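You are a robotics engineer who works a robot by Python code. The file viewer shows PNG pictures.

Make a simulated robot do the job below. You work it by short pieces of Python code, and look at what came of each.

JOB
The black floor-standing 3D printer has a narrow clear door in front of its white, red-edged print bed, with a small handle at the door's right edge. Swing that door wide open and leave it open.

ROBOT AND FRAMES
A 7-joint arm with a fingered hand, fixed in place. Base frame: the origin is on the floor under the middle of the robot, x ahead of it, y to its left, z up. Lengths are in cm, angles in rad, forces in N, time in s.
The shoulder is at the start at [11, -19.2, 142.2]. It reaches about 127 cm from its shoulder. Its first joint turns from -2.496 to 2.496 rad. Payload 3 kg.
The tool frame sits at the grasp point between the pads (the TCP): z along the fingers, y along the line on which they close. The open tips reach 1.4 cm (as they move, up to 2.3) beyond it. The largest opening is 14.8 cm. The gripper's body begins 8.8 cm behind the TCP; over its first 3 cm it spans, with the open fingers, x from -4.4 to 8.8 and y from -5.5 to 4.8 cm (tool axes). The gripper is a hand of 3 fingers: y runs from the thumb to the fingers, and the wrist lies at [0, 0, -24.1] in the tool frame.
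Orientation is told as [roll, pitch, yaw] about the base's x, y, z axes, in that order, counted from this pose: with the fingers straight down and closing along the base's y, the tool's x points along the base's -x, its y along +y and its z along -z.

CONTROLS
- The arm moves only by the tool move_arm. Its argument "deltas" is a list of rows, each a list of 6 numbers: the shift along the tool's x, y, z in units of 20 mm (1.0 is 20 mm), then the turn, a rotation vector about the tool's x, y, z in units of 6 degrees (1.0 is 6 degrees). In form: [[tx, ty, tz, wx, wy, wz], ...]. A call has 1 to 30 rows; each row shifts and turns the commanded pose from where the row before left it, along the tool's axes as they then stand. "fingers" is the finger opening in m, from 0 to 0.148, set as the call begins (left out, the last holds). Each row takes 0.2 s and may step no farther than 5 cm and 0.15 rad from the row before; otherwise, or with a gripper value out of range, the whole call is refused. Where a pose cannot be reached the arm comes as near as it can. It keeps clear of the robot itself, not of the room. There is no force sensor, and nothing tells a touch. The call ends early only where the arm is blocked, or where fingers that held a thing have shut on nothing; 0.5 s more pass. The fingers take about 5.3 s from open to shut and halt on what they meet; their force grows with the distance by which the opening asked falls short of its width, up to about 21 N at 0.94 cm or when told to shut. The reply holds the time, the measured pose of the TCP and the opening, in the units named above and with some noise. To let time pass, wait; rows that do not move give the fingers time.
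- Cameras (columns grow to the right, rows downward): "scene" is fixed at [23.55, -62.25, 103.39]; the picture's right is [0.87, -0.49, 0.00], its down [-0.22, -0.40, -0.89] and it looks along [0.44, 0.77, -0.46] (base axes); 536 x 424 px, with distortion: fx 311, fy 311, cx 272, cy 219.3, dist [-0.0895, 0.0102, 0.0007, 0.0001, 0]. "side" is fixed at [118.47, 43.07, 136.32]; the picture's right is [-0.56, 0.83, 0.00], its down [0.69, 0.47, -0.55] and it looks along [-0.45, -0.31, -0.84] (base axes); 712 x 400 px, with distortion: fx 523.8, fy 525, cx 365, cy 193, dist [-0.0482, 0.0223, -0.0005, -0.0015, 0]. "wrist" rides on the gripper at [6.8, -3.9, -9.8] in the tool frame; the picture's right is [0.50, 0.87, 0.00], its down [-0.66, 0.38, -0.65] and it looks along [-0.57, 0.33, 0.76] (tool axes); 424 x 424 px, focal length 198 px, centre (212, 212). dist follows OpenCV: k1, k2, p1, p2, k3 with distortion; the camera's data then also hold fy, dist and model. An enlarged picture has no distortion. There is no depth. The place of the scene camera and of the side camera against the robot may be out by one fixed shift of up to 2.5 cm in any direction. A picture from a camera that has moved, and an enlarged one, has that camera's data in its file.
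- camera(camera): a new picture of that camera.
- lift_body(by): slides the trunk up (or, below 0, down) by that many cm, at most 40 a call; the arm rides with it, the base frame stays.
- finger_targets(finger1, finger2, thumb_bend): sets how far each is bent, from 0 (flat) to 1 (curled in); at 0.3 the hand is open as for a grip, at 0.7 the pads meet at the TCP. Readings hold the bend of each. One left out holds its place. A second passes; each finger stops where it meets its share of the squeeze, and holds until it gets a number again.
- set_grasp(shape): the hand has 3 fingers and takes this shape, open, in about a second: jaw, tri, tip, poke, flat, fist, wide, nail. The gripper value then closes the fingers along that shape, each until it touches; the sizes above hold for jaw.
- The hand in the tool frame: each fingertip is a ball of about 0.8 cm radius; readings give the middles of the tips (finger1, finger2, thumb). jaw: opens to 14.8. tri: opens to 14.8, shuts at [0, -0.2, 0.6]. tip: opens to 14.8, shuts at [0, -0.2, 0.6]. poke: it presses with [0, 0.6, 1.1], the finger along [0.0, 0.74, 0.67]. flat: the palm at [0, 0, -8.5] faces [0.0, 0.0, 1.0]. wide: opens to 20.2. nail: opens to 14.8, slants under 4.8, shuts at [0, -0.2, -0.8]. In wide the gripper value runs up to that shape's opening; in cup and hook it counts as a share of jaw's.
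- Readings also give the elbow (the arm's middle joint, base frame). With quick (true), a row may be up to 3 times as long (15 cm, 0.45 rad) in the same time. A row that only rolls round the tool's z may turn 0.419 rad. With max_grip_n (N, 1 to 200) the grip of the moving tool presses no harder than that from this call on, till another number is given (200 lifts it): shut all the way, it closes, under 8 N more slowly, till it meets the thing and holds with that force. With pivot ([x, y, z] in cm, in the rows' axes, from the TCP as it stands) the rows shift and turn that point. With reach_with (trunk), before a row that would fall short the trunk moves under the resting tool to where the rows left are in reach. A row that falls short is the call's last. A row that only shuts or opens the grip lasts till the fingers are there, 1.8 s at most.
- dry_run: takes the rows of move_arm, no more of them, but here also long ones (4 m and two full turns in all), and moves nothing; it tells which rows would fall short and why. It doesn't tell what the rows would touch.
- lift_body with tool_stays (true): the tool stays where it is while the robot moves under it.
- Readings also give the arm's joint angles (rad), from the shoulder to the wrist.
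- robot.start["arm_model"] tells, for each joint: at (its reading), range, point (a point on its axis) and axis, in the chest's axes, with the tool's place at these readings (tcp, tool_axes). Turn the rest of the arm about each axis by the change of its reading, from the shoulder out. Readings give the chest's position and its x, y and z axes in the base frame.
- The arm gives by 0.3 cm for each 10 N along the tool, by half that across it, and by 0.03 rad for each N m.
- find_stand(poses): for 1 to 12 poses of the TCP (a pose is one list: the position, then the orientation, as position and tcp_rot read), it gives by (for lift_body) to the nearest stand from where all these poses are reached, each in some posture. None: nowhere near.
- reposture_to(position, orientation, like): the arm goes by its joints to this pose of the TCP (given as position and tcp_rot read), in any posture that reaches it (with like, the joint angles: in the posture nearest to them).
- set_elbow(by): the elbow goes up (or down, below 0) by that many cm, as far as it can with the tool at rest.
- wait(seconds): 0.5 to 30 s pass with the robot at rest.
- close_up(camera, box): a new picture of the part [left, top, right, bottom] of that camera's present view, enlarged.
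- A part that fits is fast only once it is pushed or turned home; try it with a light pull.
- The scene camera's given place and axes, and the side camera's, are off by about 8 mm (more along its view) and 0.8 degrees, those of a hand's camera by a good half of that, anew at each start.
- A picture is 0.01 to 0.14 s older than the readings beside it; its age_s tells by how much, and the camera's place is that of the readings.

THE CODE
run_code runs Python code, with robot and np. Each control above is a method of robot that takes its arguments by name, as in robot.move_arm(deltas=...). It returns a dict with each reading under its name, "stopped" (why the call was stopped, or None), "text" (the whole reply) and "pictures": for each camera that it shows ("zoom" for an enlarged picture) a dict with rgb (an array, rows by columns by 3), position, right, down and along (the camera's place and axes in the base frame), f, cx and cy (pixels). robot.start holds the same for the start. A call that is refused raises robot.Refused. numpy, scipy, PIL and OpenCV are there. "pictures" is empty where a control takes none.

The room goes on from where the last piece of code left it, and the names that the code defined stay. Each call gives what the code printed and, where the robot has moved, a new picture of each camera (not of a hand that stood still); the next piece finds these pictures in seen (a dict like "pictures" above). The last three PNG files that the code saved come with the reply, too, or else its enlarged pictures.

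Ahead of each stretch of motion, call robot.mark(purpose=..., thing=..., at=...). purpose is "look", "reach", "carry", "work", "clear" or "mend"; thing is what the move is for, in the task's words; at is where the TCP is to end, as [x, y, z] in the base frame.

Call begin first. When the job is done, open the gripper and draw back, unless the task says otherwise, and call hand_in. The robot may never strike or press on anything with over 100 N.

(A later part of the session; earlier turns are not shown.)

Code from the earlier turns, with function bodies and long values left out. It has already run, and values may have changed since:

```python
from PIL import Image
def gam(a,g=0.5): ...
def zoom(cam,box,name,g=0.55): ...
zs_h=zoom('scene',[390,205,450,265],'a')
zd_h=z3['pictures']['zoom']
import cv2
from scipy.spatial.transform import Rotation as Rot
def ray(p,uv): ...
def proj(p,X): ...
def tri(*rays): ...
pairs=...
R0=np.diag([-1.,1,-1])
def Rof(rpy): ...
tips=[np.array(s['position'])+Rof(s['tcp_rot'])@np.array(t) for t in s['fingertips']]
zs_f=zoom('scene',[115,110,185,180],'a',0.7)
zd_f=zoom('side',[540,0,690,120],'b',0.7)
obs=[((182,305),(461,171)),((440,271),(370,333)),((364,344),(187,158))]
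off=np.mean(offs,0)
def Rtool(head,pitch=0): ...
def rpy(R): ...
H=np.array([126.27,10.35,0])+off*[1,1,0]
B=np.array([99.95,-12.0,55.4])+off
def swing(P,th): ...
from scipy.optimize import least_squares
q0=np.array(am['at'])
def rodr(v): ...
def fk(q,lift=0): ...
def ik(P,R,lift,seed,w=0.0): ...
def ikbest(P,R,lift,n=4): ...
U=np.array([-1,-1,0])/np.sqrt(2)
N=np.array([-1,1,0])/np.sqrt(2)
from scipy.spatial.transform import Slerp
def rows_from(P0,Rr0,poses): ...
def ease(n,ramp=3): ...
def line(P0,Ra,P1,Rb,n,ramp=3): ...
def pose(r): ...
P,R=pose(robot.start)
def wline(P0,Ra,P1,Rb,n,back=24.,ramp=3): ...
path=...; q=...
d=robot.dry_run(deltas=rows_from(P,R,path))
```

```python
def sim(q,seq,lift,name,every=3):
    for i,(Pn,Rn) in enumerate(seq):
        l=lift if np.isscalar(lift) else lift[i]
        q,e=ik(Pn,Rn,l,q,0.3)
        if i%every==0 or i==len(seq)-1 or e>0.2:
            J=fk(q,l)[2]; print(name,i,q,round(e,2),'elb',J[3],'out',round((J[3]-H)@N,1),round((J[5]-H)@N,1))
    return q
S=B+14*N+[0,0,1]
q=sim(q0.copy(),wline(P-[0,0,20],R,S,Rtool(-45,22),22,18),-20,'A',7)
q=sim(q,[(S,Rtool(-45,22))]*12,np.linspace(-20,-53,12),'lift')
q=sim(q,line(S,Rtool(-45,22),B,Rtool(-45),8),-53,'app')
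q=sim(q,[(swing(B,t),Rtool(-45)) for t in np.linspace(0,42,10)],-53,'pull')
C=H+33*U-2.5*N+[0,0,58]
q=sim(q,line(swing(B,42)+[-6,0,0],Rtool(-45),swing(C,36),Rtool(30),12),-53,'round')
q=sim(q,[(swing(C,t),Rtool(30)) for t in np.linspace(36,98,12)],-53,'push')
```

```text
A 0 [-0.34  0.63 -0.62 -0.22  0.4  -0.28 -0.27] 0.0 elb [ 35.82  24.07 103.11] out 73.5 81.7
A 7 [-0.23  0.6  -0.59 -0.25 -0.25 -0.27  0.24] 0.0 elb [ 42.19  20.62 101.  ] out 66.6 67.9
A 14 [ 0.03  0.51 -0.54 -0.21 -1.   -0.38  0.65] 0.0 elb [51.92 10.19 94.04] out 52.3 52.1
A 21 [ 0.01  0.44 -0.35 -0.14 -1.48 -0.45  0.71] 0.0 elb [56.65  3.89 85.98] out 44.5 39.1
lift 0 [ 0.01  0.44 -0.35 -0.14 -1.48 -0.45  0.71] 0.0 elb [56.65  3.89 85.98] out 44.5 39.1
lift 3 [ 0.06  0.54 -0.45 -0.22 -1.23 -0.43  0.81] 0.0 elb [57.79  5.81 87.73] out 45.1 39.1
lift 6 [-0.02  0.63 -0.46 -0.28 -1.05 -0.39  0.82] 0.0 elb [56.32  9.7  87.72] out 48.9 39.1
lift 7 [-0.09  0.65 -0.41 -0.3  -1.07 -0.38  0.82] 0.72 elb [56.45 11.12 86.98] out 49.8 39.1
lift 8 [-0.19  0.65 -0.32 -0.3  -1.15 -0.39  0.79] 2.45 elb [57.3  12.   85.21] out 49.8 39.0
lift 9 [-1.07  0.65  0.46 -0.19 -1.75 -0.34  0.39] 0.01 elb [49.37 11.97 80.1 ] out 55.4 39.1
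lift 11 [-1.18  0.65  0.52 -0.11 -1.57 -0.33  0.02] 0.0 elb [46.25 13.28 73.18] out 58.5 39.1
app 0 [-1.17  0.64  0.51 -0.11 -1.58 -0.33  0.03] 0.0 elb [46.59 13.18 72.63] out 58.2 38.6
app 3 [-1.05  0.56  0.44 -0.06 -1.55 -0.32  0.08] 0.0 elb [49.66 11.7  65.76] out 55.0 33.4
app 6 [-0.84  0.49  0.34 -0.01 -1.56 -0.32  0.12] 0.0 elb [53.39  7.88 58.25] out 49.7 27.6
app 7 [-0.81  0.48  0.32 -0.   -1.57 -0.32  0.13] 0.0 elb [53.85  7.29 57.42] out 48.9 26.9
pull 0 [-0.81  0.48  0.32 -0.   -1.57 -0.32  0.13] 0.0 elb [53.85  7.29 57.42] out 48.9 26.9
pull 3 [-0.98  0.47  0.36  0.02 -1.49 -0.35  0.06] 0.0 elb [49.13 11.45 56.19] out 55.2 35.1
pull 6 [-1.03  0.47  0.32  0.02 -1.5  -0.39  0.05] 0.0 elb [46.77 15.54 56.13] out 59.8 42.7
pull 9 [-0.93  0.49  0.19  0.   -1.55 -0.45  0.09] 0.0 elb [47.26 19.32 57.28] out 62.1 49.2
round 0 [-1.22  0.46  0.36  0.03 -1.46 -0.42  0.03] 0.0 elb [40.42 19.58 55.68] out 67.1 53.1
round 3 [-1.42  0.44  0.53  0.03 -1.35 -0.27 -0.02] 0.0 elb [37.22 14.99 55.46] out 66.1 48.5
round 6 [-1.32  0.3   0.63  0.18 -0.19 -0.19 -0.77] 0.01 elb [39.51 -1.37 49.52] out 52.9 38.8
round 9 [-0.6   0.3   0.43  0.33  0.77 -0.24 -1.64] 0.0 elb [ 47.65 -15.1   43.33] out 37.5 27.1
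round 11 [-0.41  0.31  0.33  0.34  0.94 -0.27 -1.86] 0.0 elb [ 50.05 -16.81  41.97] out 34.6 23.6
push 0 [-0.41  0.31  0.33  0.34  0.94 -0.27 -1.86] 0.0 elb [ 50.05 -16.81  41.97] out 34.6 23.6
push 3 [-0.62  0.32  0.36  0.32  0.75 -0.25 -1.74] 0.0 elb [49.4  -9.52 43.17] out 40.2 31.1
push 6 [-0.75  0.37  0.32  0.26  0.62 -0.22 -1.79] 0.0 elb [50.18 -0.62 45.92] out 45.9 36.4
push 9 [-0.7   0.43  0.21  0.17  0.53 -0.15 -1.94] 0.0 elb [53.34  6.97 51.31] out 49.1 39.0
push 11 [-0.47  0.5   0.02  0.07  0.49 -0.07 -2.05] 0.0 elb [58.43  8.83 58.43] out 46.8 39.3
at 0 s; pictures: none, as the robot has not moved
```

```python
S=B+20*N+[0,0,1]; RS=Rtool(-45,22)
Pa=P-[0,0,20]
sols=[]
for j1 in (-1.0,-0.7,-0.4,-0.1):
  for j4 in (0.15,):
    for j5 in (-1.5,-2.2):
        seed=np.array([j1,0.25,-0.5*(j1+0.5),j4,j5,-0.45,0.3])
        q,e=ik(S,RS,-20,seed,0.3); q,e=ik(S,RS,-20,q,0.01)
        tr=np.array([fk(q0+(q-q0)*s,-20)[0] for s in np.linspace(0,1,21)])
        u=(S-Pa)/np.linalg.norm(S-Pa)
        print(q,round(e,2),'dev',np.linalg.norm(np.cross(tr-Pa,u),axis=1).max().round(1),'minz',tr[:,2].min().round(1),'len',np.linalg.norm(np.diff(tr,axis=0),axis=1).sum().round(1),np.linalg.norm(S-Pa).round(1),fk(q,-20)[2][3])
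        sols.append(q)
for q in (sols[0],sols[4]):
    q=sim(q,[(S,RS)]*12,np.linspace(-20,-53,12),'lift',6)
    q=sim(q,line(S,RS,B,Rtool(-45),8),-53,'app',8)
    q=sim(q,[(swing(B,t),Rtool(-45)) for t in np.linspace(0,42,10)],-53,'pull',5)
    q=sim(q,line(swing(B,42)+[-6,0,0],Rtool(-45),swing(C,36),Rtool(30),12),-53,'round',4)
    q=sim(q,[(swing(C,t),Rtool(30)) for t in np.linspace(36,98,12)],-53,'push',6)
```

```text
[-0.89  0.39  0.19 -0.04 -1.2  -0.37  0.39] 0.0 dev 16.6 minz 48.7 len 74.3 59.7 [45.49 13.39 80.01]
[-0.5   0.31 -0.05  0.12 -1.27 -0.45  0.06] 0.0 dev 19.8 minz 50.3 len 78.9 59.7 [43.66  7.63 71.26]
[-0.6   0.32  0.01  0.11 -1.21 -0.44  0.08] 0.0 dev 19.9 minz 49.5 len 79.6 59.7 [43.59  8.07 71.69]
[-0.25  0.3  -0.21  0.11 -1.47 -0.46  0.1 ] 0.0 dev 18.5 minz 51.7 len 75.0 59.7 [44.26  6.64 71.92]
[-0.34  0.31 -0.16  0.12 -1.4  -0.46  0.08] 0.0 dev 19.2 minz 51.3 len 76.6 59.7 [43.96  7.02 71.41]
[-0.09  0.3  -0.31  0.08 -1.59 -0.47  0.18] 0.0 dev 16.3 minz 51.7 len 71.0 59.7 [45.27  5.62 73.61]
[-0.13  0.3  -0.29  0.09 -1.56 -0.46  0.15] 0.0 dev 17.0 minz 51.8 len 72.1 59.7 [44.95  5.92 73.1 ]
[ 0.02  0.31 -0.37  0.05 -1.65 -0.48  0.26] 0.0 dev 14.0 minz 51.2 len 67.9 59.7 [46.56  4.58 75.43]
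lift 0 [-0.89  0.39  0.19 -0.04 -1.2  -0.37  0.39] 0.0 elb [45.49 13.39 80.01] out 59.1 45.1
lift 6 [-1.22  0.53  0.46 -0.1  -1.37 -0.34  0.24] 0.0 elb [43.67 16.55 77.45] out 62.7 45.1
lift 11 [-1.33  0.65  0.55 -0.09 -1.57 -0.35  0.01] 0.0 elb [41.91 15.87 72.45] out 63.4 45.1
app 0 [-1.31  0.64  0.55 -0.09 -1.56 -0.35  0.01] 0.0 elb [42.42 15.7  71.81] out 62.9 44.3
app 7 [-0.81  0.48  0.32  0.   -1.56 -0.32  0.12] 0.0 elb [53.82  7.23 57.19] out 48.9 26.9
pull 0 [-0.81  0.48  0.32  0.   -1.56 -0.32  0.12] 0.0 elb [53.82  7.23 57.19] out 48.9 26.9
pull 5 [-1.04  0.48  0.35  0.01 -1.52 -0.38  0.09] 0.0 elb [47.28 14.48 56.98] out 58.6 40.3
pull 9 [-0.94  0.49  0.19 -0.01 -1.56 -0.45  0.12] 0.0 elb [47.27 19.54 58.12] out 62.2 49.2
round 0 [-1.24  0.48  0.37  0.01 -1.5  -0.42  0.08] 0.0 elb [40.36 19.99 56.95] out 67.4 53.1
round 4 [-1.48  0.45  0.6   0.01 -1.43 -0.19  0.08] 0.0 elb [36.67 13.35 56.82] out 65.4 45.7
round 8 [-0.82  0.29  0.52  0.3   0.55 -0.22 -1.39] 0.01 elb [ 45.09 -12.57  45.3 ] out 41.1 30.5
round 11 [-0.41  0.31  0.33  0.34  0.94 -0.27 -1.86] 0.0 elb [ 50.05 -16.81  41.98] out 34.6 23.6
push 0 [-0.41  0.31  0.33  0.34  0.94 -0.27 -1.86] 0.0 elb [ 50.05 -16.81  41.97] out 34.6 23.6
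push 6 [-0.75  0.37  0.32  0.26  0.62 -0.22 -1.79] 0.0 elb [50.18 -0.62 45.92] out 45.9 36.4
push 11 [-0.47  0.5   0.02  0.07  0.49 -0.07 -2.05] 0.0 elb [58.43  8.83 58.43] out 46.8 39.3
lift 0 [-0.34  0.31 -0.16  0.12 -1.4  -0.46  0.08] 0.0 elb [43.96  7.02 71.41] out 55.7 45.1
lift 6 [-0.28  0.32 -0.24  0.25 -1.42 -0.51 -0.48] 0.0 elb [43.98  9.08 55.47] out 57.2 45.1
lift 11 [-0.25  0.38 -0.29  0.29 -1.46 -0.56 -0.78] 0.0 elb [48.07 11.54 46.67] out 56.0 45.1
app 0 [-0.24  0.38 -0.29  0.29 -1.46 -0.55 -0.78] 0.0 elb [48.39 11.05 46.5 ] out 55.4 44.3
app 7 [-0.19  0.39 -0.12  0.19 -1.53 -0.4  -0.38] 0.0 elb [55.45  1.43 45.73] out 43.6 26.9
pull 0 [-0.19  0.39 -0.12  0.19 -1.53 -0.4  -0.38] 0.0 elb [55.45  1.43 45.73] out 43.6 26.9
pull 5 [-0.33  0.38 -0.16  0.2  -1.64 -0.46 -0.37] 0.0 elb [50.25  8.79 44.9 ] out 52.5 40.3
pull 9 [-0.41  0.42 -0.18  0.11 -1.67 -0.51 -0.17] 0.0 elb [49.86 14.41 49.88] out 56.8 49.2
round 0 [-0.43  0.37 -0.21  0.2  -1.74 -0.5  -0.37] 0.0 elb [44.5  14.61 44.63] out 60.7 53.1
round 4 [-0.11  0.29 -0.4   0.31 -1.55 -0.3  -0.85] 0.0 elb [40.6  10.02 42.11] out 60.2 45.7
round 8 [ 0.32  0.25 -0.48  0.38 -0.14 -0.29 -2.13] 0.0 elb [44.81 -0.32 42.15] out 49.9 30.5
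round 11 [ 0.42  0.27 -0.43  0.36  0.25 -0.34 -2.27] 0.0 elb [49.03 -6.9  41.49] out 42.3 23.6
push 0 [ 0.42  0.27 -0.43  0.36  0.25 -0.34 -2.27] 0.0 elb [49.03 -6.9  41.49] out 42.3 23.6
push 6 [ 0.25  0.32 -0.49  0.26 -0.16 -0.22 -1.93] 0.0 elb [49.35  0.86 46.37] out 47.6 36.4
push 11 [-0.3   0.49 -0.14  0.08 -0.25 -0.08 -1.35] 0.0 elb [58.36  8.95 57.66] out 46.9 39.3
at 0 s; pictures: none, as the robot has not moved
```

```python
S=B+14*N+[0,0,1]; RS=Rtool(-45,18)
robot.mark(purpose='reach',thing='door handle',at=[float(x) for x in S])
r=robot.lift_body(by=-20); print(r['text'])
P,R=pose(r)
rows=rows_from(P,R,wline(P,R,S,RS,22,16))
d=robot.dry_run(deltas=rows); print(d['text'])
if d['text'].startswith('every row'):
    r=robot.move_arm(deltas=rows,fingers=0.045); print(r['text'])
```

```text
clock: 3.0
position: [40.38, 40.88, 54.95]
tcp_rot: [-0.001, 0.002, 0.001]
finger_gap: 14.8
shape: jaw
bend: [0.3, 0.3, 0.3]
fingertips: [[7.04, 4.07, 0.61], [-7.09, 4.13, 0.61], [0.06, -8.2, 0.68]]
joint angles: [-0.342, 0.637, -0.632, -0.22, 0.436, -0.284, -0.281]
elbow: [35.54, 24.08, 102.96]
trunk travel left (down, up): [-33.9, 55.1]
chest position: [0.15, -0.06, 113.67]
chest axes: [[1.0, 0.0, -0.0012], [0.0, 1.0, -0.0004], [0.0012, 0.0004, 1.0]]
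every row is in reach
fingertips at the last pose, as now bent (base frame): [[92.3, 2.7, 49.1], [95.3, -0.4, 62.6], [85.1, -7.6, 55.8]]
clock: 8.6
position: [90.69, -1.25, 55.95]
tcp_rot: [-0.005, -1.261, -0.782]
finger_gap: 4.41
shape: jaw
bend: [0.58, 0.58, 0.58]
fingertips: [[2.6, 1.49, 0.57], [-2.62, 1.5, 0.62], [0.05, -3.11, 0.6]]
joint angles: [-0.195, 0.405, -0.26, -0.093, -1.52, -0.471, 0.649]
elbow: [54.24, 7.25, 81.88]
joints allow a turn about the tool's z of: [2.793, -3.665]
trunk travel left (down, up): [-33.9, 55.1]
chest position: [0.24, 0.02, 113.56]
chest axes: [[1.0, 0.0, -0.002], [0.0, 1.0, 0.0003], [0.002, -0.0003, 1.0]]
at 9 s; pictures: scene, wrist, side
```

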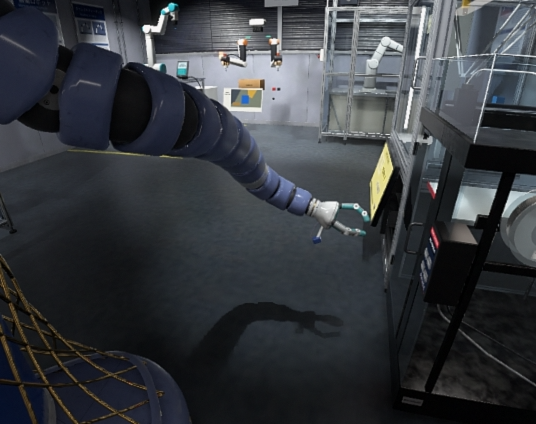

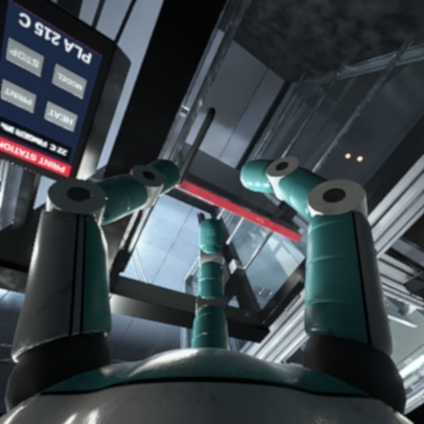

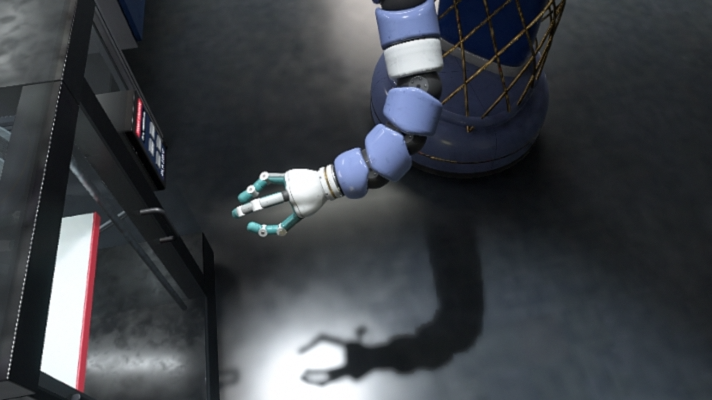

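```python
def tipsof(r):
    P,R=pose(r); return [P+R@np.array(t) for t in r['fingertips']]
def draw(p,Xs,nm,g=0.6):
    im=gam(p['rgb'],g).copy()
    for t in Xs:
        uv=proj(p,t); print(nm,np.array(t),uv)
        cv2.circle(im,tuple(int(round(x)) for x in uv),3,(255,0,0),-1)
    Image.fromarray(im).save(nm+'.png')
hp=[tri(ray(*pairs[k][0]),ray(*pairs[k][1]))[0] for k in ('h_top_root','h_bot_root','h_top_corner','h_bot_corner')]
tp=tipsof(r)
za=zoom('scene',[335,190,425,260],'a'); draw(za,[t-off for t in tp],'a')
zb=zoom('side',[200,160,320,250],'b'); draw(zb,[t-off for t in tp],'b')
zc=zoom('wrist',[130,90,280,240],'c'); draw(zc,[h+off for h in hp]+tp,'c')
```

```text
a [91.   -0.76 53.87] [145.47 259.33]
a [92.17 -1.91 58.83] [188.32 184.08]
a [88.32 -4.58 56.3 ] [165.   263.01]
b [91.   -0.76 53.87] [317.33 279.81]
b [92.17 -1.91 58.83] [252.4  223.79]
b [88.32 -4.58 56.3 ] [279.67 158.54]
c [102.87 -13.61  59.88] [144.86 258.98]
c [102.91 -13.62  49.82] [237.78  71.81]
c [100.61 -11.35  59.43] [149.73 270.09]
c [100.81 -11.42  50.1 ] [247.73  78.36]
c [91.57 -0.02 53.3 ] [356.25 258.3 ]
c [92.74 -1.17 58.25] [234.3  402.03]
c [88.88 -3.84 55.72] [111.05 253.7 ]
at 9 s; pictures: a.png, b.png, c.png
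```

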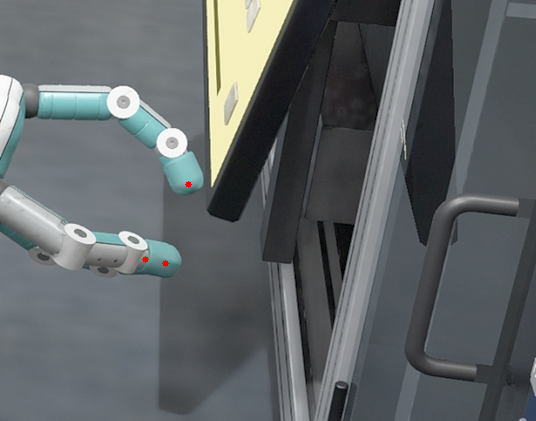

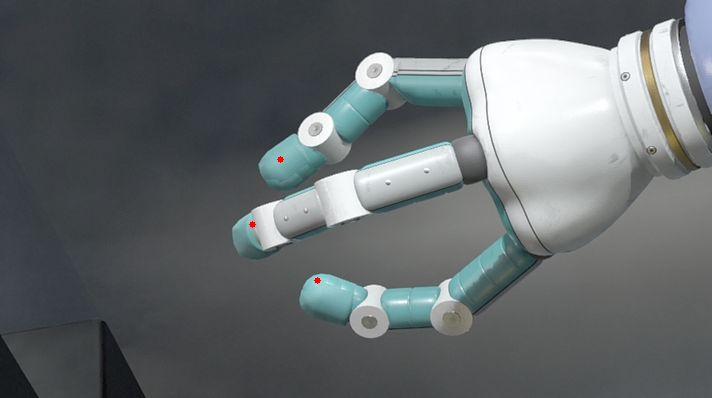

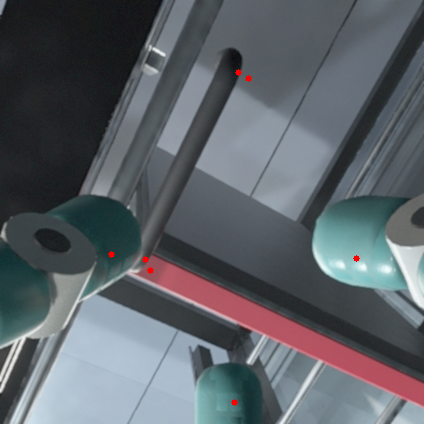

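```python
def corr(p,x):
    q=dict(p); Rm=np.c_[p['right'],p['down'],p['along']]
    q['position']=p['position']+Rm@x[:3]; Rn=Rm@rodr(x[3:6]*0.01)
    q['right'],q['down'],q['along']=Rn.T; return q
known=[(0,zs_f,t,o[0]) for t,o in zip(tips,obs)]+[(1,zd_f,t,o[1]) for t,o in zip(tips,obs)]
known+=[(0,za,tp[1],(186,180)),(0,za,tp[2],(164,261)),(1,zb,tp[0],(319,297)),(1,zb,tp[1],(251,240)),(1,zb,tp[2],(278,172)),
 (2,zc,tp[0],(352,240)),(2,zc,tp[1],(229,395)),(2,zc,tp[2],(103,235))]
names=list(pairs)
X0=np.array([tri(ray(*pairs[k][0]),ray(*pairs[k][1]))[0]+off for k in names])
def rres(p,uv,X):
    o,d=ray(p,uv); return np.cross(X-o,d)
def f(v):
    c=v[:18].reshape(3,6); X=v[18:-2].reshape(-1,3); bar=v[-2:]; out=[]
    for i,p,t,uv in known: out+=list(rres(corr(p,c[i]),uv,t)/0.12)
    for k,x in zip(names,X):
        for i in (0,1): out+=list(rres(corr(pairs[k][i][0],c[i]),pairs[k][i][1],x)/0.1)
    for i,p,uv in [(2,zc,(216,98)),(2,zc,(150,238)),(0,zs_h,(187,168)),(0,zs_h,(161,290)),(1,zd_h,(355,167)),(1,zd_h,(390,224))]:
        o,d=ray(corr(p,c[i]),uv); n=np.array([-d[1],d[0]]);n/=np.linalg.norm(n); out.append((bar-o[:2])@n/0.08)
    out+=list(rres(corr(zc,c[2]),(231,57),X[1])/0.2)
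    out+=list(c[0]/[1.2,1.2,1.5,1.2,1.2,1.2])+list(c[1]/[1.2,1.2,1.5,1.2,1.2,1.2])+list(c[2]/[.4,.4,.5,.7,.7,.7])
    return np.array(out)
s=least_squares(f,np.r_[np.zeros(18),X0.ravel(),B[:2]])
cc=s.x[:18].reshape(3,6); XX=dict(zip(names,s.x[18:-2].reshape(-1,3))); print(cc,s.cost)
for k in XX: print(k,XX[k])
B=np.r_[s.x[-2:],(XX['h_top_root'][2]+XX['h_bot_root'][2])/2]; H=XX['hinge_top']*[1,1,0]
u=XX['frame_seam_top']-XX['frame_top_left']; print('front dir',np.degrees(np.arctan2(u[1],u[0])))
print('B',B,'H',H,(B-H)@U,(B-H)@N,'root',(XX['h_top_root']-H)@N)
# door free edge & lower hinge
def onplane(o,d,n0): t=(n0-(o-H)@N)/(d@N); return o+t*d
for uv in [(292,135),(330,185),(240,65)]:
    X=onplane(*ray(corr(zd_h,cc[1]),uv),-0.4); print((X-H)@U,X[2])
zoom('side',[125,185,195,255],'a',0.4)
zoom('wrist',[100,0,300,200],'b',0.45)
```

```text
[[-0.07  0.32  1.49  0.05  0.34  0.01]
 [ 0.8   0.48 -0.31 -0.09 -0.41  0.49]
 [ 0.16  0.28  0.29 -0.08 -0.57 -0.21]] 8.869589726022506
h_top_root [102.35 -14.05  60.03]
h_bot_root [102.49 -14.01  49.98]
h_top_corner [100.1  -11.8   59.58]
h_bot_corner [100.36 -11.83  50.3 ]
hinge_top [126.54  10.66  76.9 ]
frame_top_left [127.32  11.38  89.33]
frame_seam_top [100.74 -14.88  89.42]
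frame_seam_bot [100.58 -15.06  84.72]
panel_red_TL [ 92.48 -22.76  66.13]
panel_red_TR [ 86.58 -28.65  66.07]
front dir -135.33814243588736
B [100.12 -11.62  55.01] H [126.54  10.66   0.  ] 34.4324143601617 2.9331813177003143 root -0.3692152933583489
37.46166404442264 57.064414473595804
37.80495938252503 51.53648465280949
37.12503318969135 63.81707382605413
at 9 s; pictures: a.png, b.png
```

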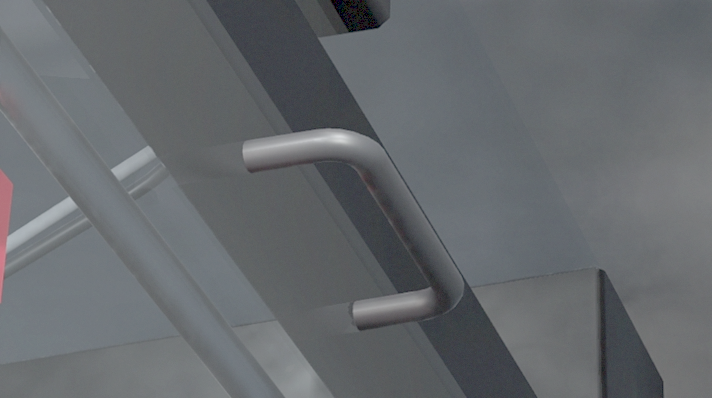

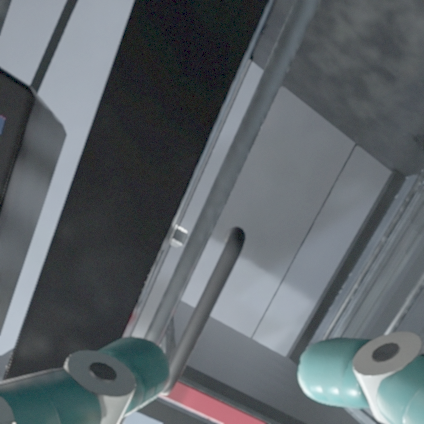

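```python
BAR=np.array([0,-0.4,-0.7])
RG=Rtool(-45); G=B-RG@BAR
robot.mark(purpose='reach',thing='door handle',at=[float(x) for x in G])
r=robot.set_elbow(by=-10); print(r['text'])
r=robot.lift_body(by=-32,tool_stays=True); print(r['text'])
```

```text
clock: 10.8
position: [90.65, -1.23, 55.91]
tcp_rot: [-0.007, -1.257, -0.78]
finger_gap: 4.41
shape: jaw
bend: [0.58, 0.58, 0.58]
fingertips: [[2.6, 1.49, 0.57], [-2.62, 1.5, 0.62], [0.05, -3.11, 0.6]]
joint angles: [-0.435, 0.295, -0.115, 0.094, -1.454, -0.456, 0.241]
elbow: [49.03, 7.14, 73.41]
trunk travel left (down, up): [-33.9, 55.1]
chest position: [0.23, 0.01, 113.59]
chest axes: [[1.0, -0.0003, -0.0018], [0.0003, 1.0, 0.0003], [0.0018, -0.0003, 1.0]]
clock: 15.8
position: [90.56, -1.17, 55.98]
tcp_rot: [-0.004, -1.26, -0.783]
finger_gap: 4.41
shape: jaw
bend: [0.58, 0.58, 0.58]
fingertips: [[2.6, 1.49, 0.57], [-2.62, 1.5, 0.62], [0.05, -3.11, 0.6]]
joint angles: [-0.374, 0.3, -0.236, 0.304, -1.534, -0.52, -0.607]
elbow: [48.92, 10.82, 53.24]
trunk travel left (down, up): [-1.9, 87.1]
chest position: [0.22, 0.07, 81.61]
chest axes: [[1.0, 0.0, -0.0018], [0.0, 1.0, 0.0002], [0.0018, -0.0002, 1.0]]
at 16 s; pictures: scene, wrist, side
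```

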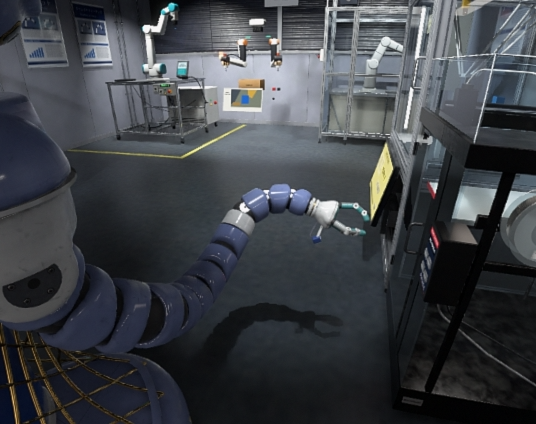

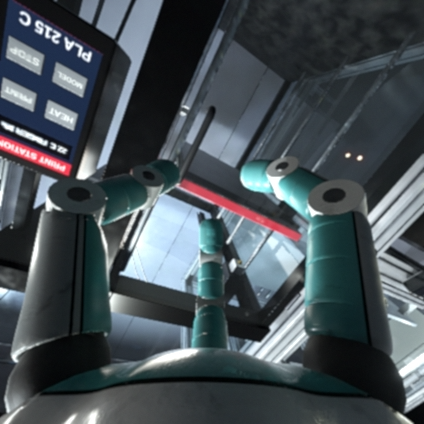

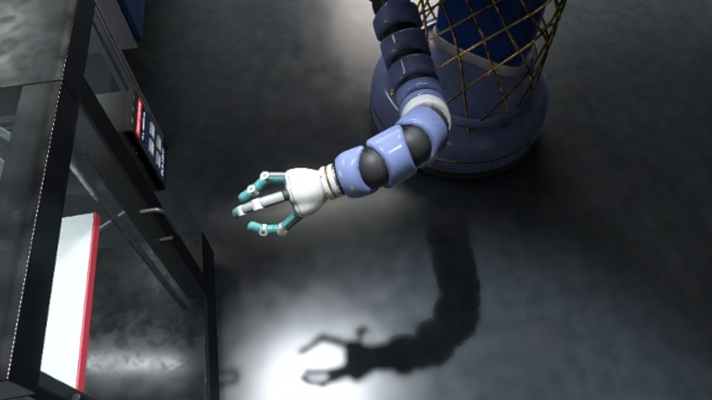

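```python
BAR=np.array([0,-0.45,-0.7]); G=B-RG@BAR
def hold(th,hd):
    Rr=Rtool(hd); return swing(B,th)-Rr@BAR,Rr
P,R=pose(r)
sl=Slerp([0,1],Rot.from_matrix([R,RG]))
app=[(P+(G-P)*s+[0,0,(G-P)[2]*(min(1,s/0.8)-s)],sl(min(1,s/0.8)).as_matrix()) for s in ease(11,3)]
C=H+33*U-2.5*N+[0,0,58]
full=app+[hold(t,-45) for t in (10,20,30,38,44)]+[(swing(B,44)+[-6,0,0],Rtool(-35)),(swing(B,44)+[-7,-8,0],Rtool(-5))]+[(swing(C,t),Rtool(30)) for t in (36,50,65,80,90,95,99)]
d=robot.dry_run(deltas=rows_from(P,R,full)); print(d['text'])
if d['text'].startswith('every row'):
    robot.mark(purpose='reach',thing='door handle',at=[float(x) for x in G])
    r=robot.move_arm(deltas=rows_from(P,R,app)); print(r['text'],G)
    zoom('scene',[375,205,445,265],'a'); zoom('side',[125,180,215,260],'b')
```

```text
every row is in reach
fingertips at the last pose, as now bent (base frame): [[104.9, 37.3, 55.6], [104.9, 37.3, 60.8], [107.2, 33.3, 58.2]]
clock: 18.4
position: [100.92, -11.9, 55.13]
tcp_rot: [0.88, -1.569, -1.666]
finger_gap: 4.41
shape: jaw
bend: [0.58, 0.58, 0.58]
fingertips: [[2.6, 1.49, 0.57], [-2.62, 1.5, 0.62], [0.05, -3.11, 0.6]]
joint angles: [-0.363, 0.314, -0.058, 0.22, -1.552, -0.412, -0.262]
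elbow: [55.71, 1.85, 49.36]
joints allow a turn about the tool's z of: [3.142, -2.793]
trunk travel left (down, up): [-1.9, 87.1]
chest position: [0.24, 0.05, 81.63]
chest axes: [[1.0, 0.0, -0.002], [0.0, 1.0, 0.0005], [0.002, -0.0005, 1.0]] [100.93 -11.79  55.01]
at 18 s; pictures: scene, wrist, side, a.png, b.png
```

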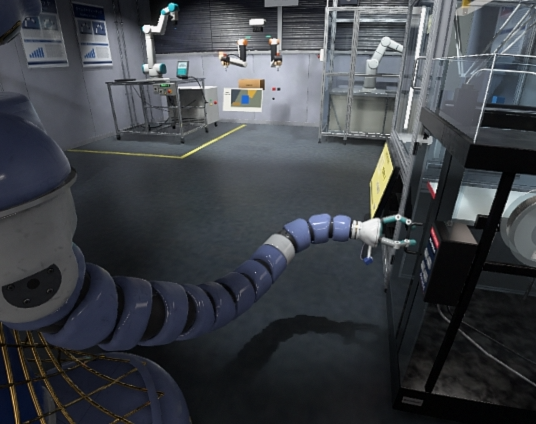

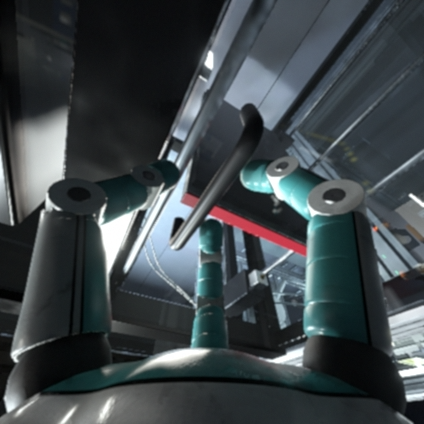

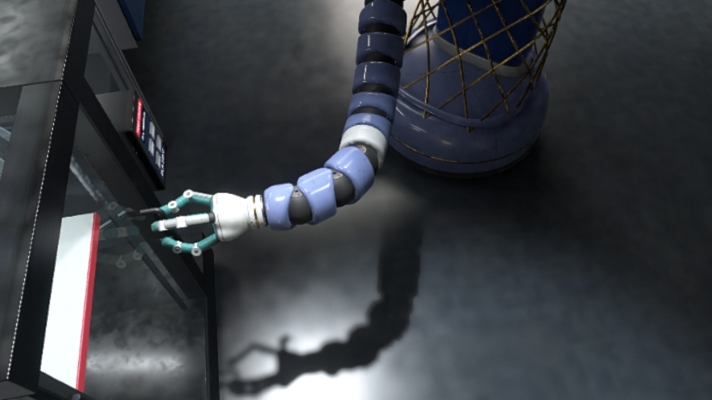

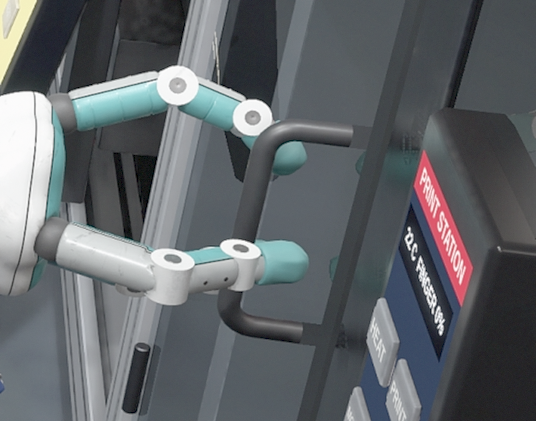

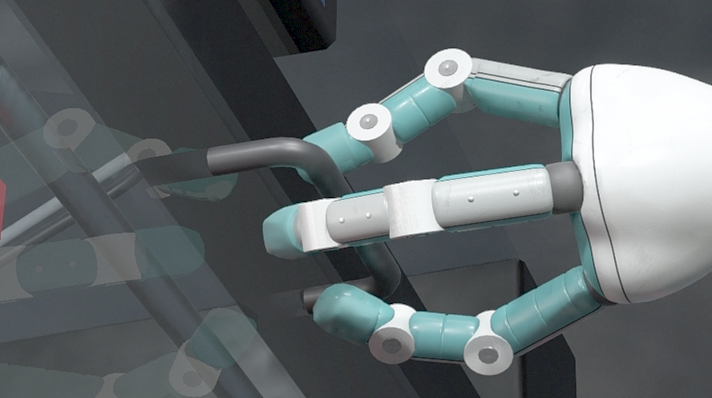

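```python
r=robot.move_arm(deltas=[[0]*6],fingers=0.0); print(r['text'])
zoom('scene',[375,205,445,265],'a'); zoom('side',[125,180,215,260],'b')
```

```text
clock: 20.9
position: [100.99, -12.12, 55.0]
tcp_rot: [0.549, -1.568, -1.332]
finger_gap: 0.24
shape: jaw
bend: [0.71, 0.71, 0.69]
fingertips: [[0.46, 0.18, 0.48], [-0.49, 0.19, 0.4], [0.01, -0.69, 0.38]]
joint angles: [-0.361, 0.312, -0.058, 0.22, -1.552, -0.412, -0.264]
elbow: [55.65, 2.07, 49.08]
joints allow a turn about the tool's z of: [3.142, -2.793]
trunk travel left (down, up): [-1.9, 87.1]
chest position: [0.24, 0.04, 81.63]
chest axes: [[1.0, -0.0001, -0.002], [0.0001, 1.0, 0.0006], [0.002, -0.0006, 1.0]]
at 21 s; pictures: scene, wrist, side, a.png, b.png
```

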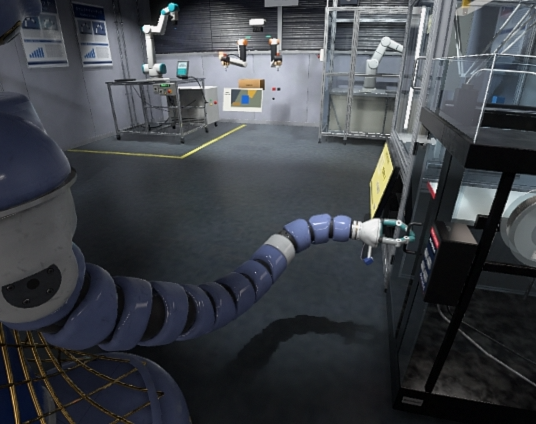

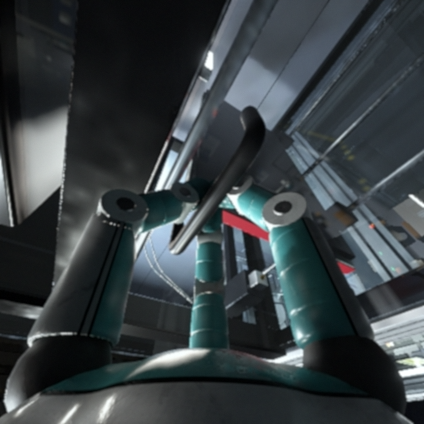

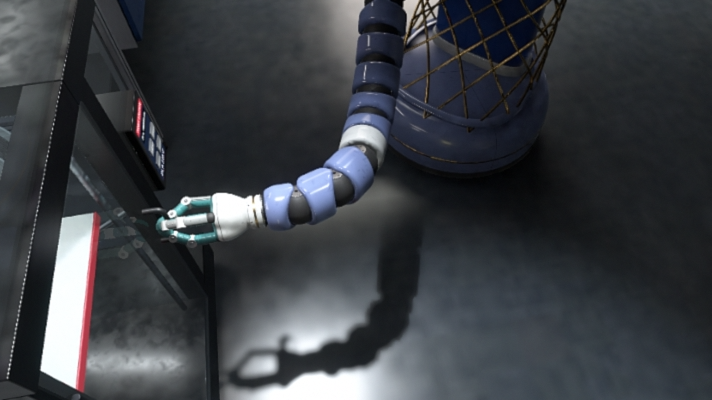

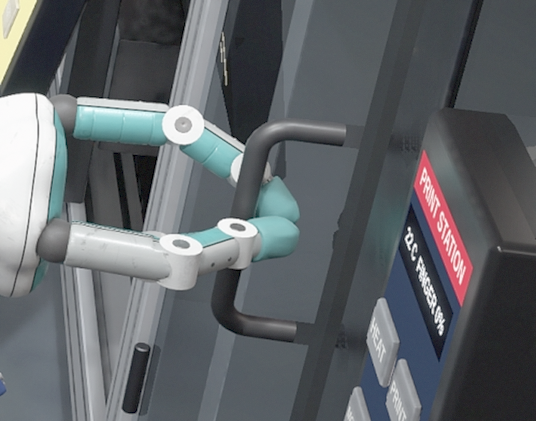

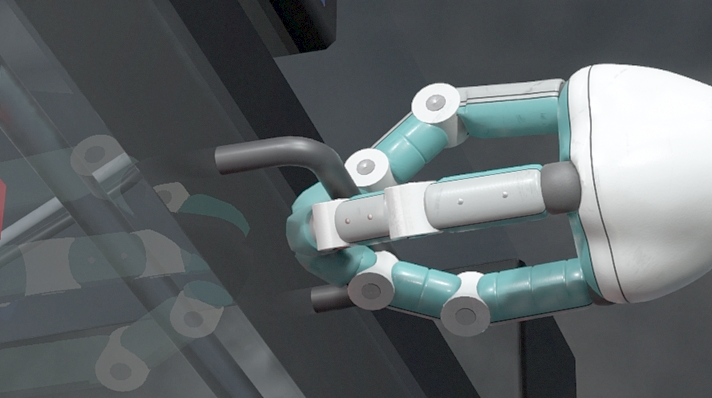

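```python
P,R=pose(r)
BAR=RG.T@(swing(B,0.6)-P); print(BAR)
path=[hold(0.6+43.4*s,-45) for s in ease(20,4)]
robot.mark(purpose='work',thing='printer door',at=[float(x) for x in path[-1][0]])
r=robot.move_arm(deltas=rows_from(P,RG,path)); print(r['text'],path[-1][0])
pa=zoom('scene',[300,90,460,330],'a'); pb=zoom('side',[60,180,420,400],'b',0.5)
```

```text
[-0.01 -0.23 -1.33]
clock: 25.4
position: [93.08, 12.42, 55.11]
tcp_rot: [-3.02, -1.571, 2.235]
finger_gap: 0.19
shape: jaw
bend: [0.71, 0.71, 0.69]
fingertips: [[0.46, 0.18, 0.48], [-0.47, 0.23, 0.57], [0.01, -0.69, 0.38]]
joint angles: [-0.618, 0.41, -0.108, 0.072, -1.642, -0.536, 0.049]
elbow: [50.98, 18.37, 56.33]
joints allow a turn about the tool's z of: [2.967, -3.491]
trunk travel left (down, up): [-1.9, 87.1]
chest position: [0.22, 0.1, 81.63]
chest axes: [[1.0, 0.0, -0.0019], [0.0, 1.0, -0.0002], [0.0019, 0.0002, 1.0]] [93.16 12.21 55.  ]
at 25 s; pictures: scene, wrist, side, a.png, b.png
```

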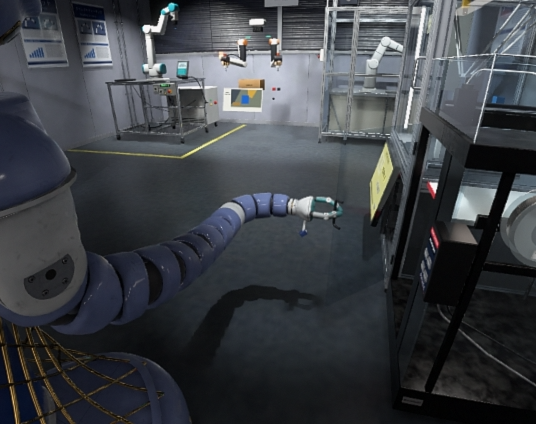

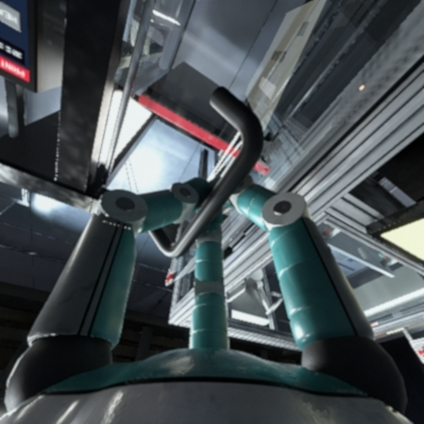

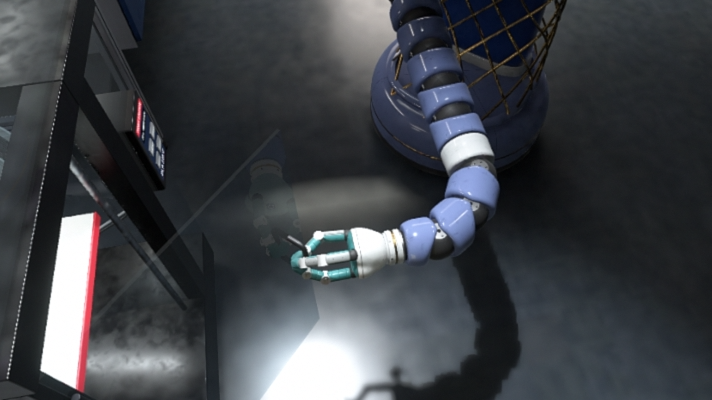

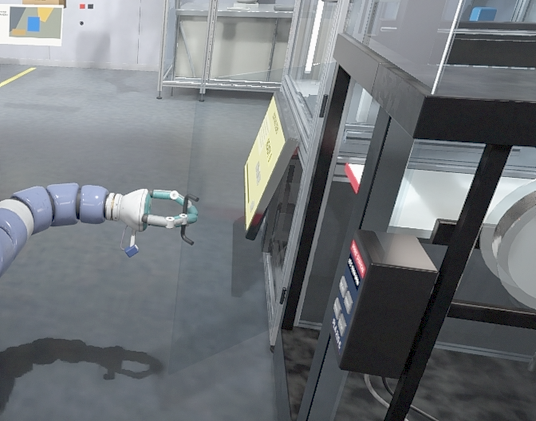

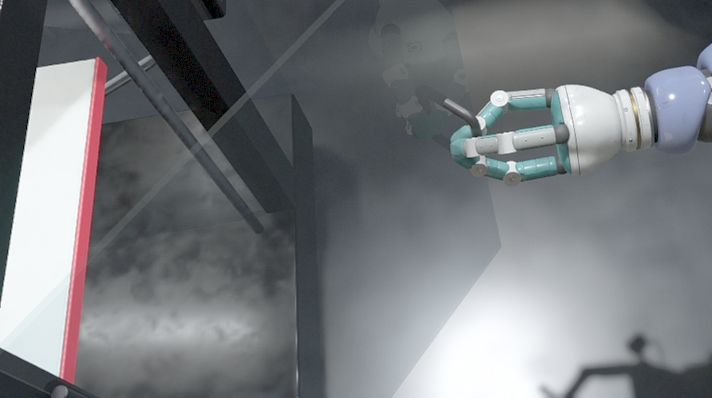

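```python
def doorframe(th):
    Rz=Rot.from_euler('z',-th,degrees=True); return Rz.apply(U),Rz.apply(N)
u4,n4=doorframe(44.3)
ps=corr(seen['side'],cc[1])
for uv in [(278,129),(318,320),(150,263)]:
    o,d=ray(ps,uv); t=(-0.6-(o-H)@n4)/(d@n4); X=o+t*d; print(X,(X-H)@u4)
# coarse hand model at 3.2 cm opening
prof=np.array([[3.3,-8.7,1.1],[5.0,-3.9,1.35],[3.8,-1.2,1.15],[2.45,0.6,0.9]])
sph=[]
for az in (-90,30,150):
    for a,b in zip(prof[:-1],prof[1:]):
        for s_ in np.linspace(0,1,4):
            rr,zz,rad=a+(b-a)*s_; sph.append([rr*np.cos(np.radians(az)),rr*np.sin(np.radians(az)),zz,rad])
sph+=[[0,0,-12,5],[6.8,-3.9,-10.5,2.5],[0,0,-18,4.5],[0,0,-24,5.5]]
sph=np.array(sph)
def clear(Pn,Rn,th):
    u,n=doorframe(th); X=Pn+sph[:,:3]@Rn.T-H; a=X@u;b=X@n
    dp=np.hypot(np.maximum(a-36.8,0),np.maximum(np.abs(b+0.65)-0.3,0))-sph[:,3]
    db=np.hypot(a-34.43,b-2.93)-0.5-sph[:,3]
    return dp.min(),db.min()
def pushpose(th,hd,rad=32.5,z=57,gap=0):
    u,n=doorframe(th);Rr=Rtool(hd)
    ext=(sph[:,:3]@Rr.T@n+sph[:,3]).max()
    return H+rad*u-(0.95+ext+gap)*n+[0,0,z],Rr
from scipy.interpolate import CubicSpline,PchipInterpolator
P,R=pose(r)
rel=[(P+RG@np.array([0,0.45,-0.7])*s_,RG) for s_ in (0,0.08,0.25,0.5,0.75,1)]
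E=pushpose(44.3,28,gap=0.8)[0]
kt=[0,2,4,7,10,13,16,19]
kp=[rel[-1][0],P+RG@[0,0.45,-2.2],P+RG@[0,0.2,-4.3],[86.2,14.2,55.4],[84.8,9.3,55.8],[87,4.8,56.3],[91.3,4.3,56.8],E]
cs=CubicSpline(kt,np.array(kp)); hs=PchipInterpolator([0,3,5,11,17,19],[-45,-45,-41,-9,23,28])
rnd=rel+[(cs(t),Rtool(float(hs(t)))) for t in range(1,20)]
for Pn,Rn in rnd: print(Pn,np.array(clear(Pn,Rn,44.3)))
psh=[pushpose(t,30) for t in (60,80,92,100)]
print(robot.dry_run(deltas=rows_from(P,RG,rnd+psh))['text'])
```

```text
[88.54  9.59 84.02] 38.011663589993546
[89.4   9.6  13.97] 37.15407835973182
[111.34   9.87  83.79] 15.213491955610234
[93.08 12.42 55.11] [-0.52  0.39]
[93.07 12.49 55.11] [-0.45  0.41]
[93.04 12.62 55.11] [-0.31  0.45]
[92.99 12.83 55.11] [-0.11  0.53]
[92.95 13.03 55.11] [0.09 0.61]
[92.9  13.23 55.11] [0.3  0.67]
[92.39 13.58 55.12] [0.65 0.41]
[91.84 14.29 55.11] [1.37 0.46]
[91.15 15.07 55.1 ] [2.15 0.85]
[90.18 15.6  55.11] [2.75 1.57]
[88.89 15.64 55.17] [3.18 2.18]
[87.47 15.16 55.28] [3.56 2.87]
[86.2 14.2 55.4] [3.88 3.62]
[85.31 12.8  55.53] [4.14 4.3 ]
[84.84 11.12 55.66] [3.58 4.94]
[84.8  9.3 55.8] [3.19 5.59]
[85.17  7.52 55.96] [2.95 6.22]
[85.92  5.96 56.12] [2.91 6.75]
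[87.   4.8 56.3] [3.   7.04]
[88.35  4.19 56.48] [3.   6.97]
[89.83  4.05 56.65] [2.77 6.62]
[91.3  4.3 56.8] [2.41 6.12]
[92.6   4.81 56.92] [2.02 5.51]
[93.58  5.49 56.99] [1.45 4.85]
[94.09  6.22 57.  ] [0.8  4.18]
every row is in reach
fingertips at the last pose, as now bent (base frame): [[106.2, 36.2, 56.6], [106.2, 36.2, 57.6], [106.5, 35.4, 57.1]]
at 25 s; pictures: scene, wrist, side
```

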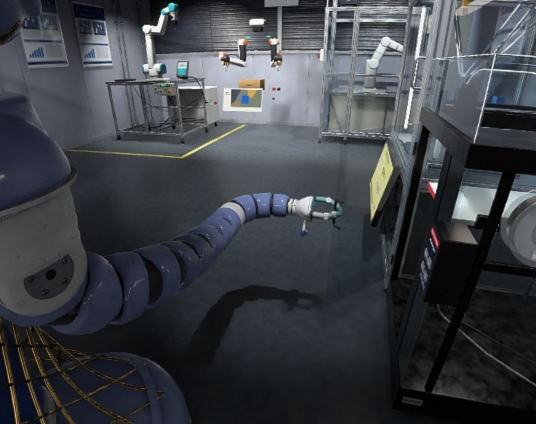

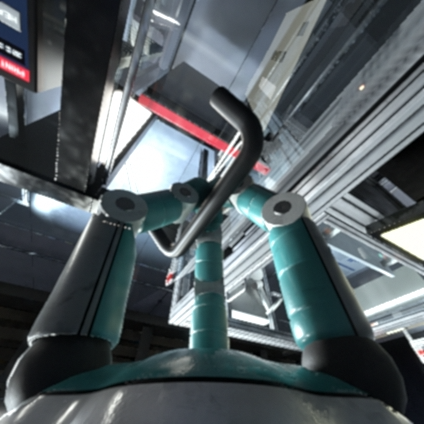

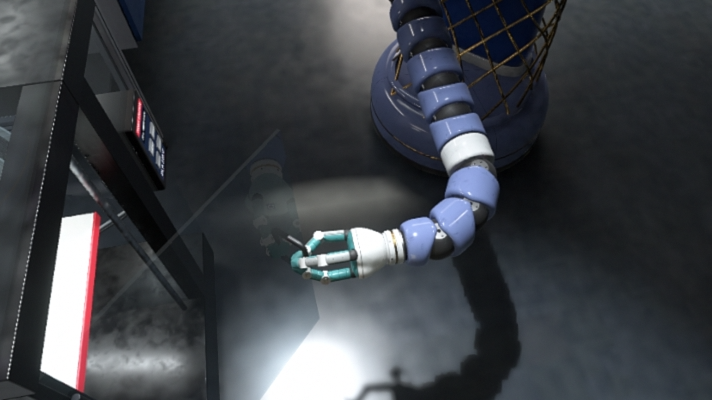

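```python
P,R=pose(r)
rel=[(P+RG@np.array([0,0.4,-0.7])*s_,RG) for s_ in (0.06,0.15,0.3,0.5,0.75,1)]+[(P+RG@np.array(v),RG) for v in ([0,0.4,-1.4],[0,0.4,-2.4],[0,0.35,-3.4],[0,0.2,-4.2])]
robot.mark(purpose='clear',thing='door handle',at=[float(x) for x in rel[-1][0]])
r=robot.move_arm(deltas=rows_from(P,RG,rel),fingers=0.032); print(r['text'])
pb=zoom('side',[240,200,380,300],'b',0.5)
```

```text
clock: 28.5
position: [90.25, 15.61, 54.86]
tcp_rot: [0.122, -1.568, -0.906]
finger_gap: 3.14
shape: jaw
bend: [0.61, 0.61, 0.61]
fingertips: [[2.1, 1.18, 0.59], [-2.08, 1.16, 0.64], [-0.01, -2.42, 0.67]]
joint angles: [-0.641, 0.41, -0.131, 0.068, -1.651, -0.559, 0.056]
elbow: [48.6, 20.42, 56.57]
joints allow a turn about the tool's z of: [2.967, -3.491]
trunk travel left (down, up): [-1.9, 87.1]
chest position: [0.22, 0.11, 81.63]
chest axes: [[1.0, 0.0, -0.0018], [0.0, 1.0, -0.0003], [0.0018, 0.0003, 1.0]]
at 28 s; pictures: scene, wrist, side, b.png
```

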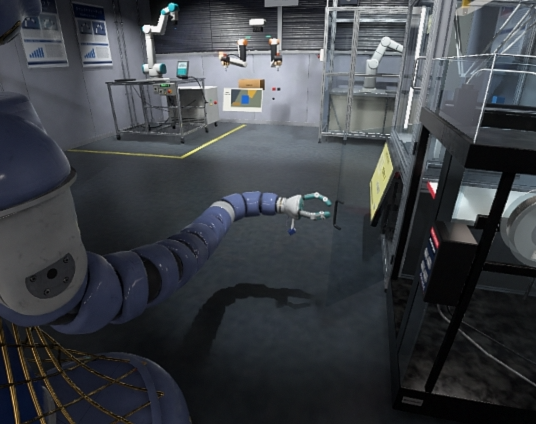

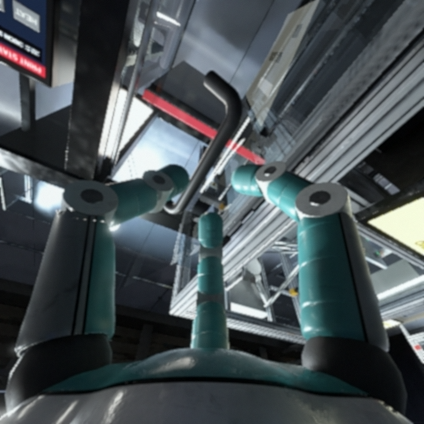

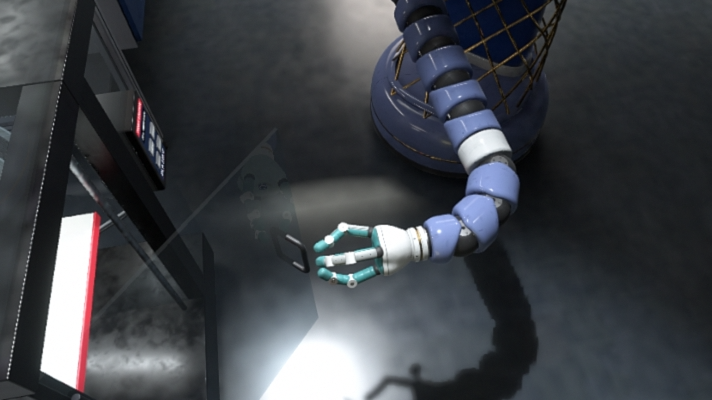

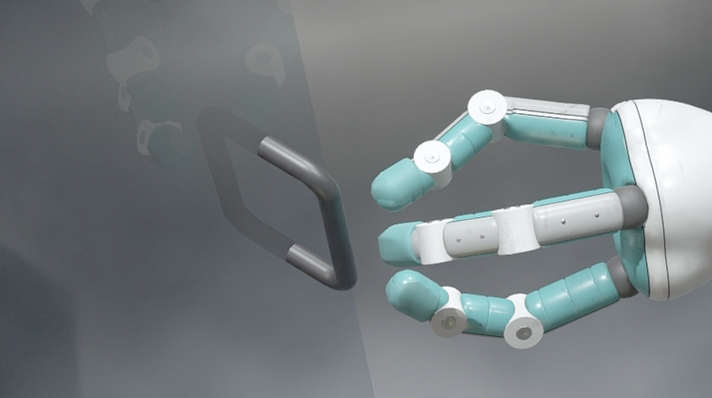

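```python
P,R=pose(r)
E=pushpose(43.9,28,gap=0.7)[0]
kt=[0,3.5,6.5,9.5,12.5,16]
kp=[P,[86.0,14.0,55.3],[84.4,9.0,55.8],[86.7,4.4,56.3],[91.1,4.0,56.8],E]
cs=CubicSpline(kt,np.array(kp)); hs=PchipInterpolator([0,2,7.5,14,16],[-45,-41,-10,24,28])
rnd=[(cs(t),Rtool(float(hs(t)))) for t in range(1,17)]
print([round(clear(a,b,43.9)[0],1) for a,b in rnd])
rows=rows_from(P,RG,rnd)
d=robot.dry_run(deltas=rows); print(d['text'])
if d['text'].startswith('every row'):
    robot.mark(purpose='reach',thing='inner face of the printer door',at=[float(x) for x in E])
    r=robot.move_arm(deltas=rows); print(r['text'],E)
    pb=zoom('side',[180,100,380,300],'b',0.5)
```

```text
[np.float64(3.6), np.float64(3.9), np.float64(4.1), np.float64(4.3), np.float64(4.0), np.float64(3.7), np.float64(3.5), np.float64(3.3), np.float64(3.3), np.float64(3.3), np.float64(3.1), np.float64(2.7), np.float64(2.3), np.float64(1.8), np.float64(1.2), np.float64(0.7)]
every row is in reach
fingertips at the last pose, as now bent (base frame): [[94.2, 7.3, 55.1], [94.1, 7.3, 59.3], [95.8, 4.1, 57.2]]
clock: 32.5
position: [94.03, 5.92, 57.14]
tcp_rot: [2.218, -1.564, -1.731]
finger_gap: 3.15
shape: jaw
bend: [0.61, 0.61, 0.61]
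fingertips: [[2.1, 1.18, 0.59], [-2.08, 1.16, 0.64], [-0.01, -2.42, 0.67]]
joint angles: [-0.044, 0.166, -0.176, 0.442, 0.356, -0.278, -2.131]
elbow: [47.22, -8.64, 42.45]
joints allow a turn about the tool's z of: [5.76, -1.92]
trunk travel left (down, up): [-1.9, 87.1]
chest position: [0.17, -0.05, 81.72]
chest axes: [[1.0, 0.0, -0.0017], [0.0, 1.0, 0.0009], [0.0017, -0.0009, 1.0]] [94.12  6.08 57.  ]
at 32 s; pictures: scene, wrist, side, b.png
```

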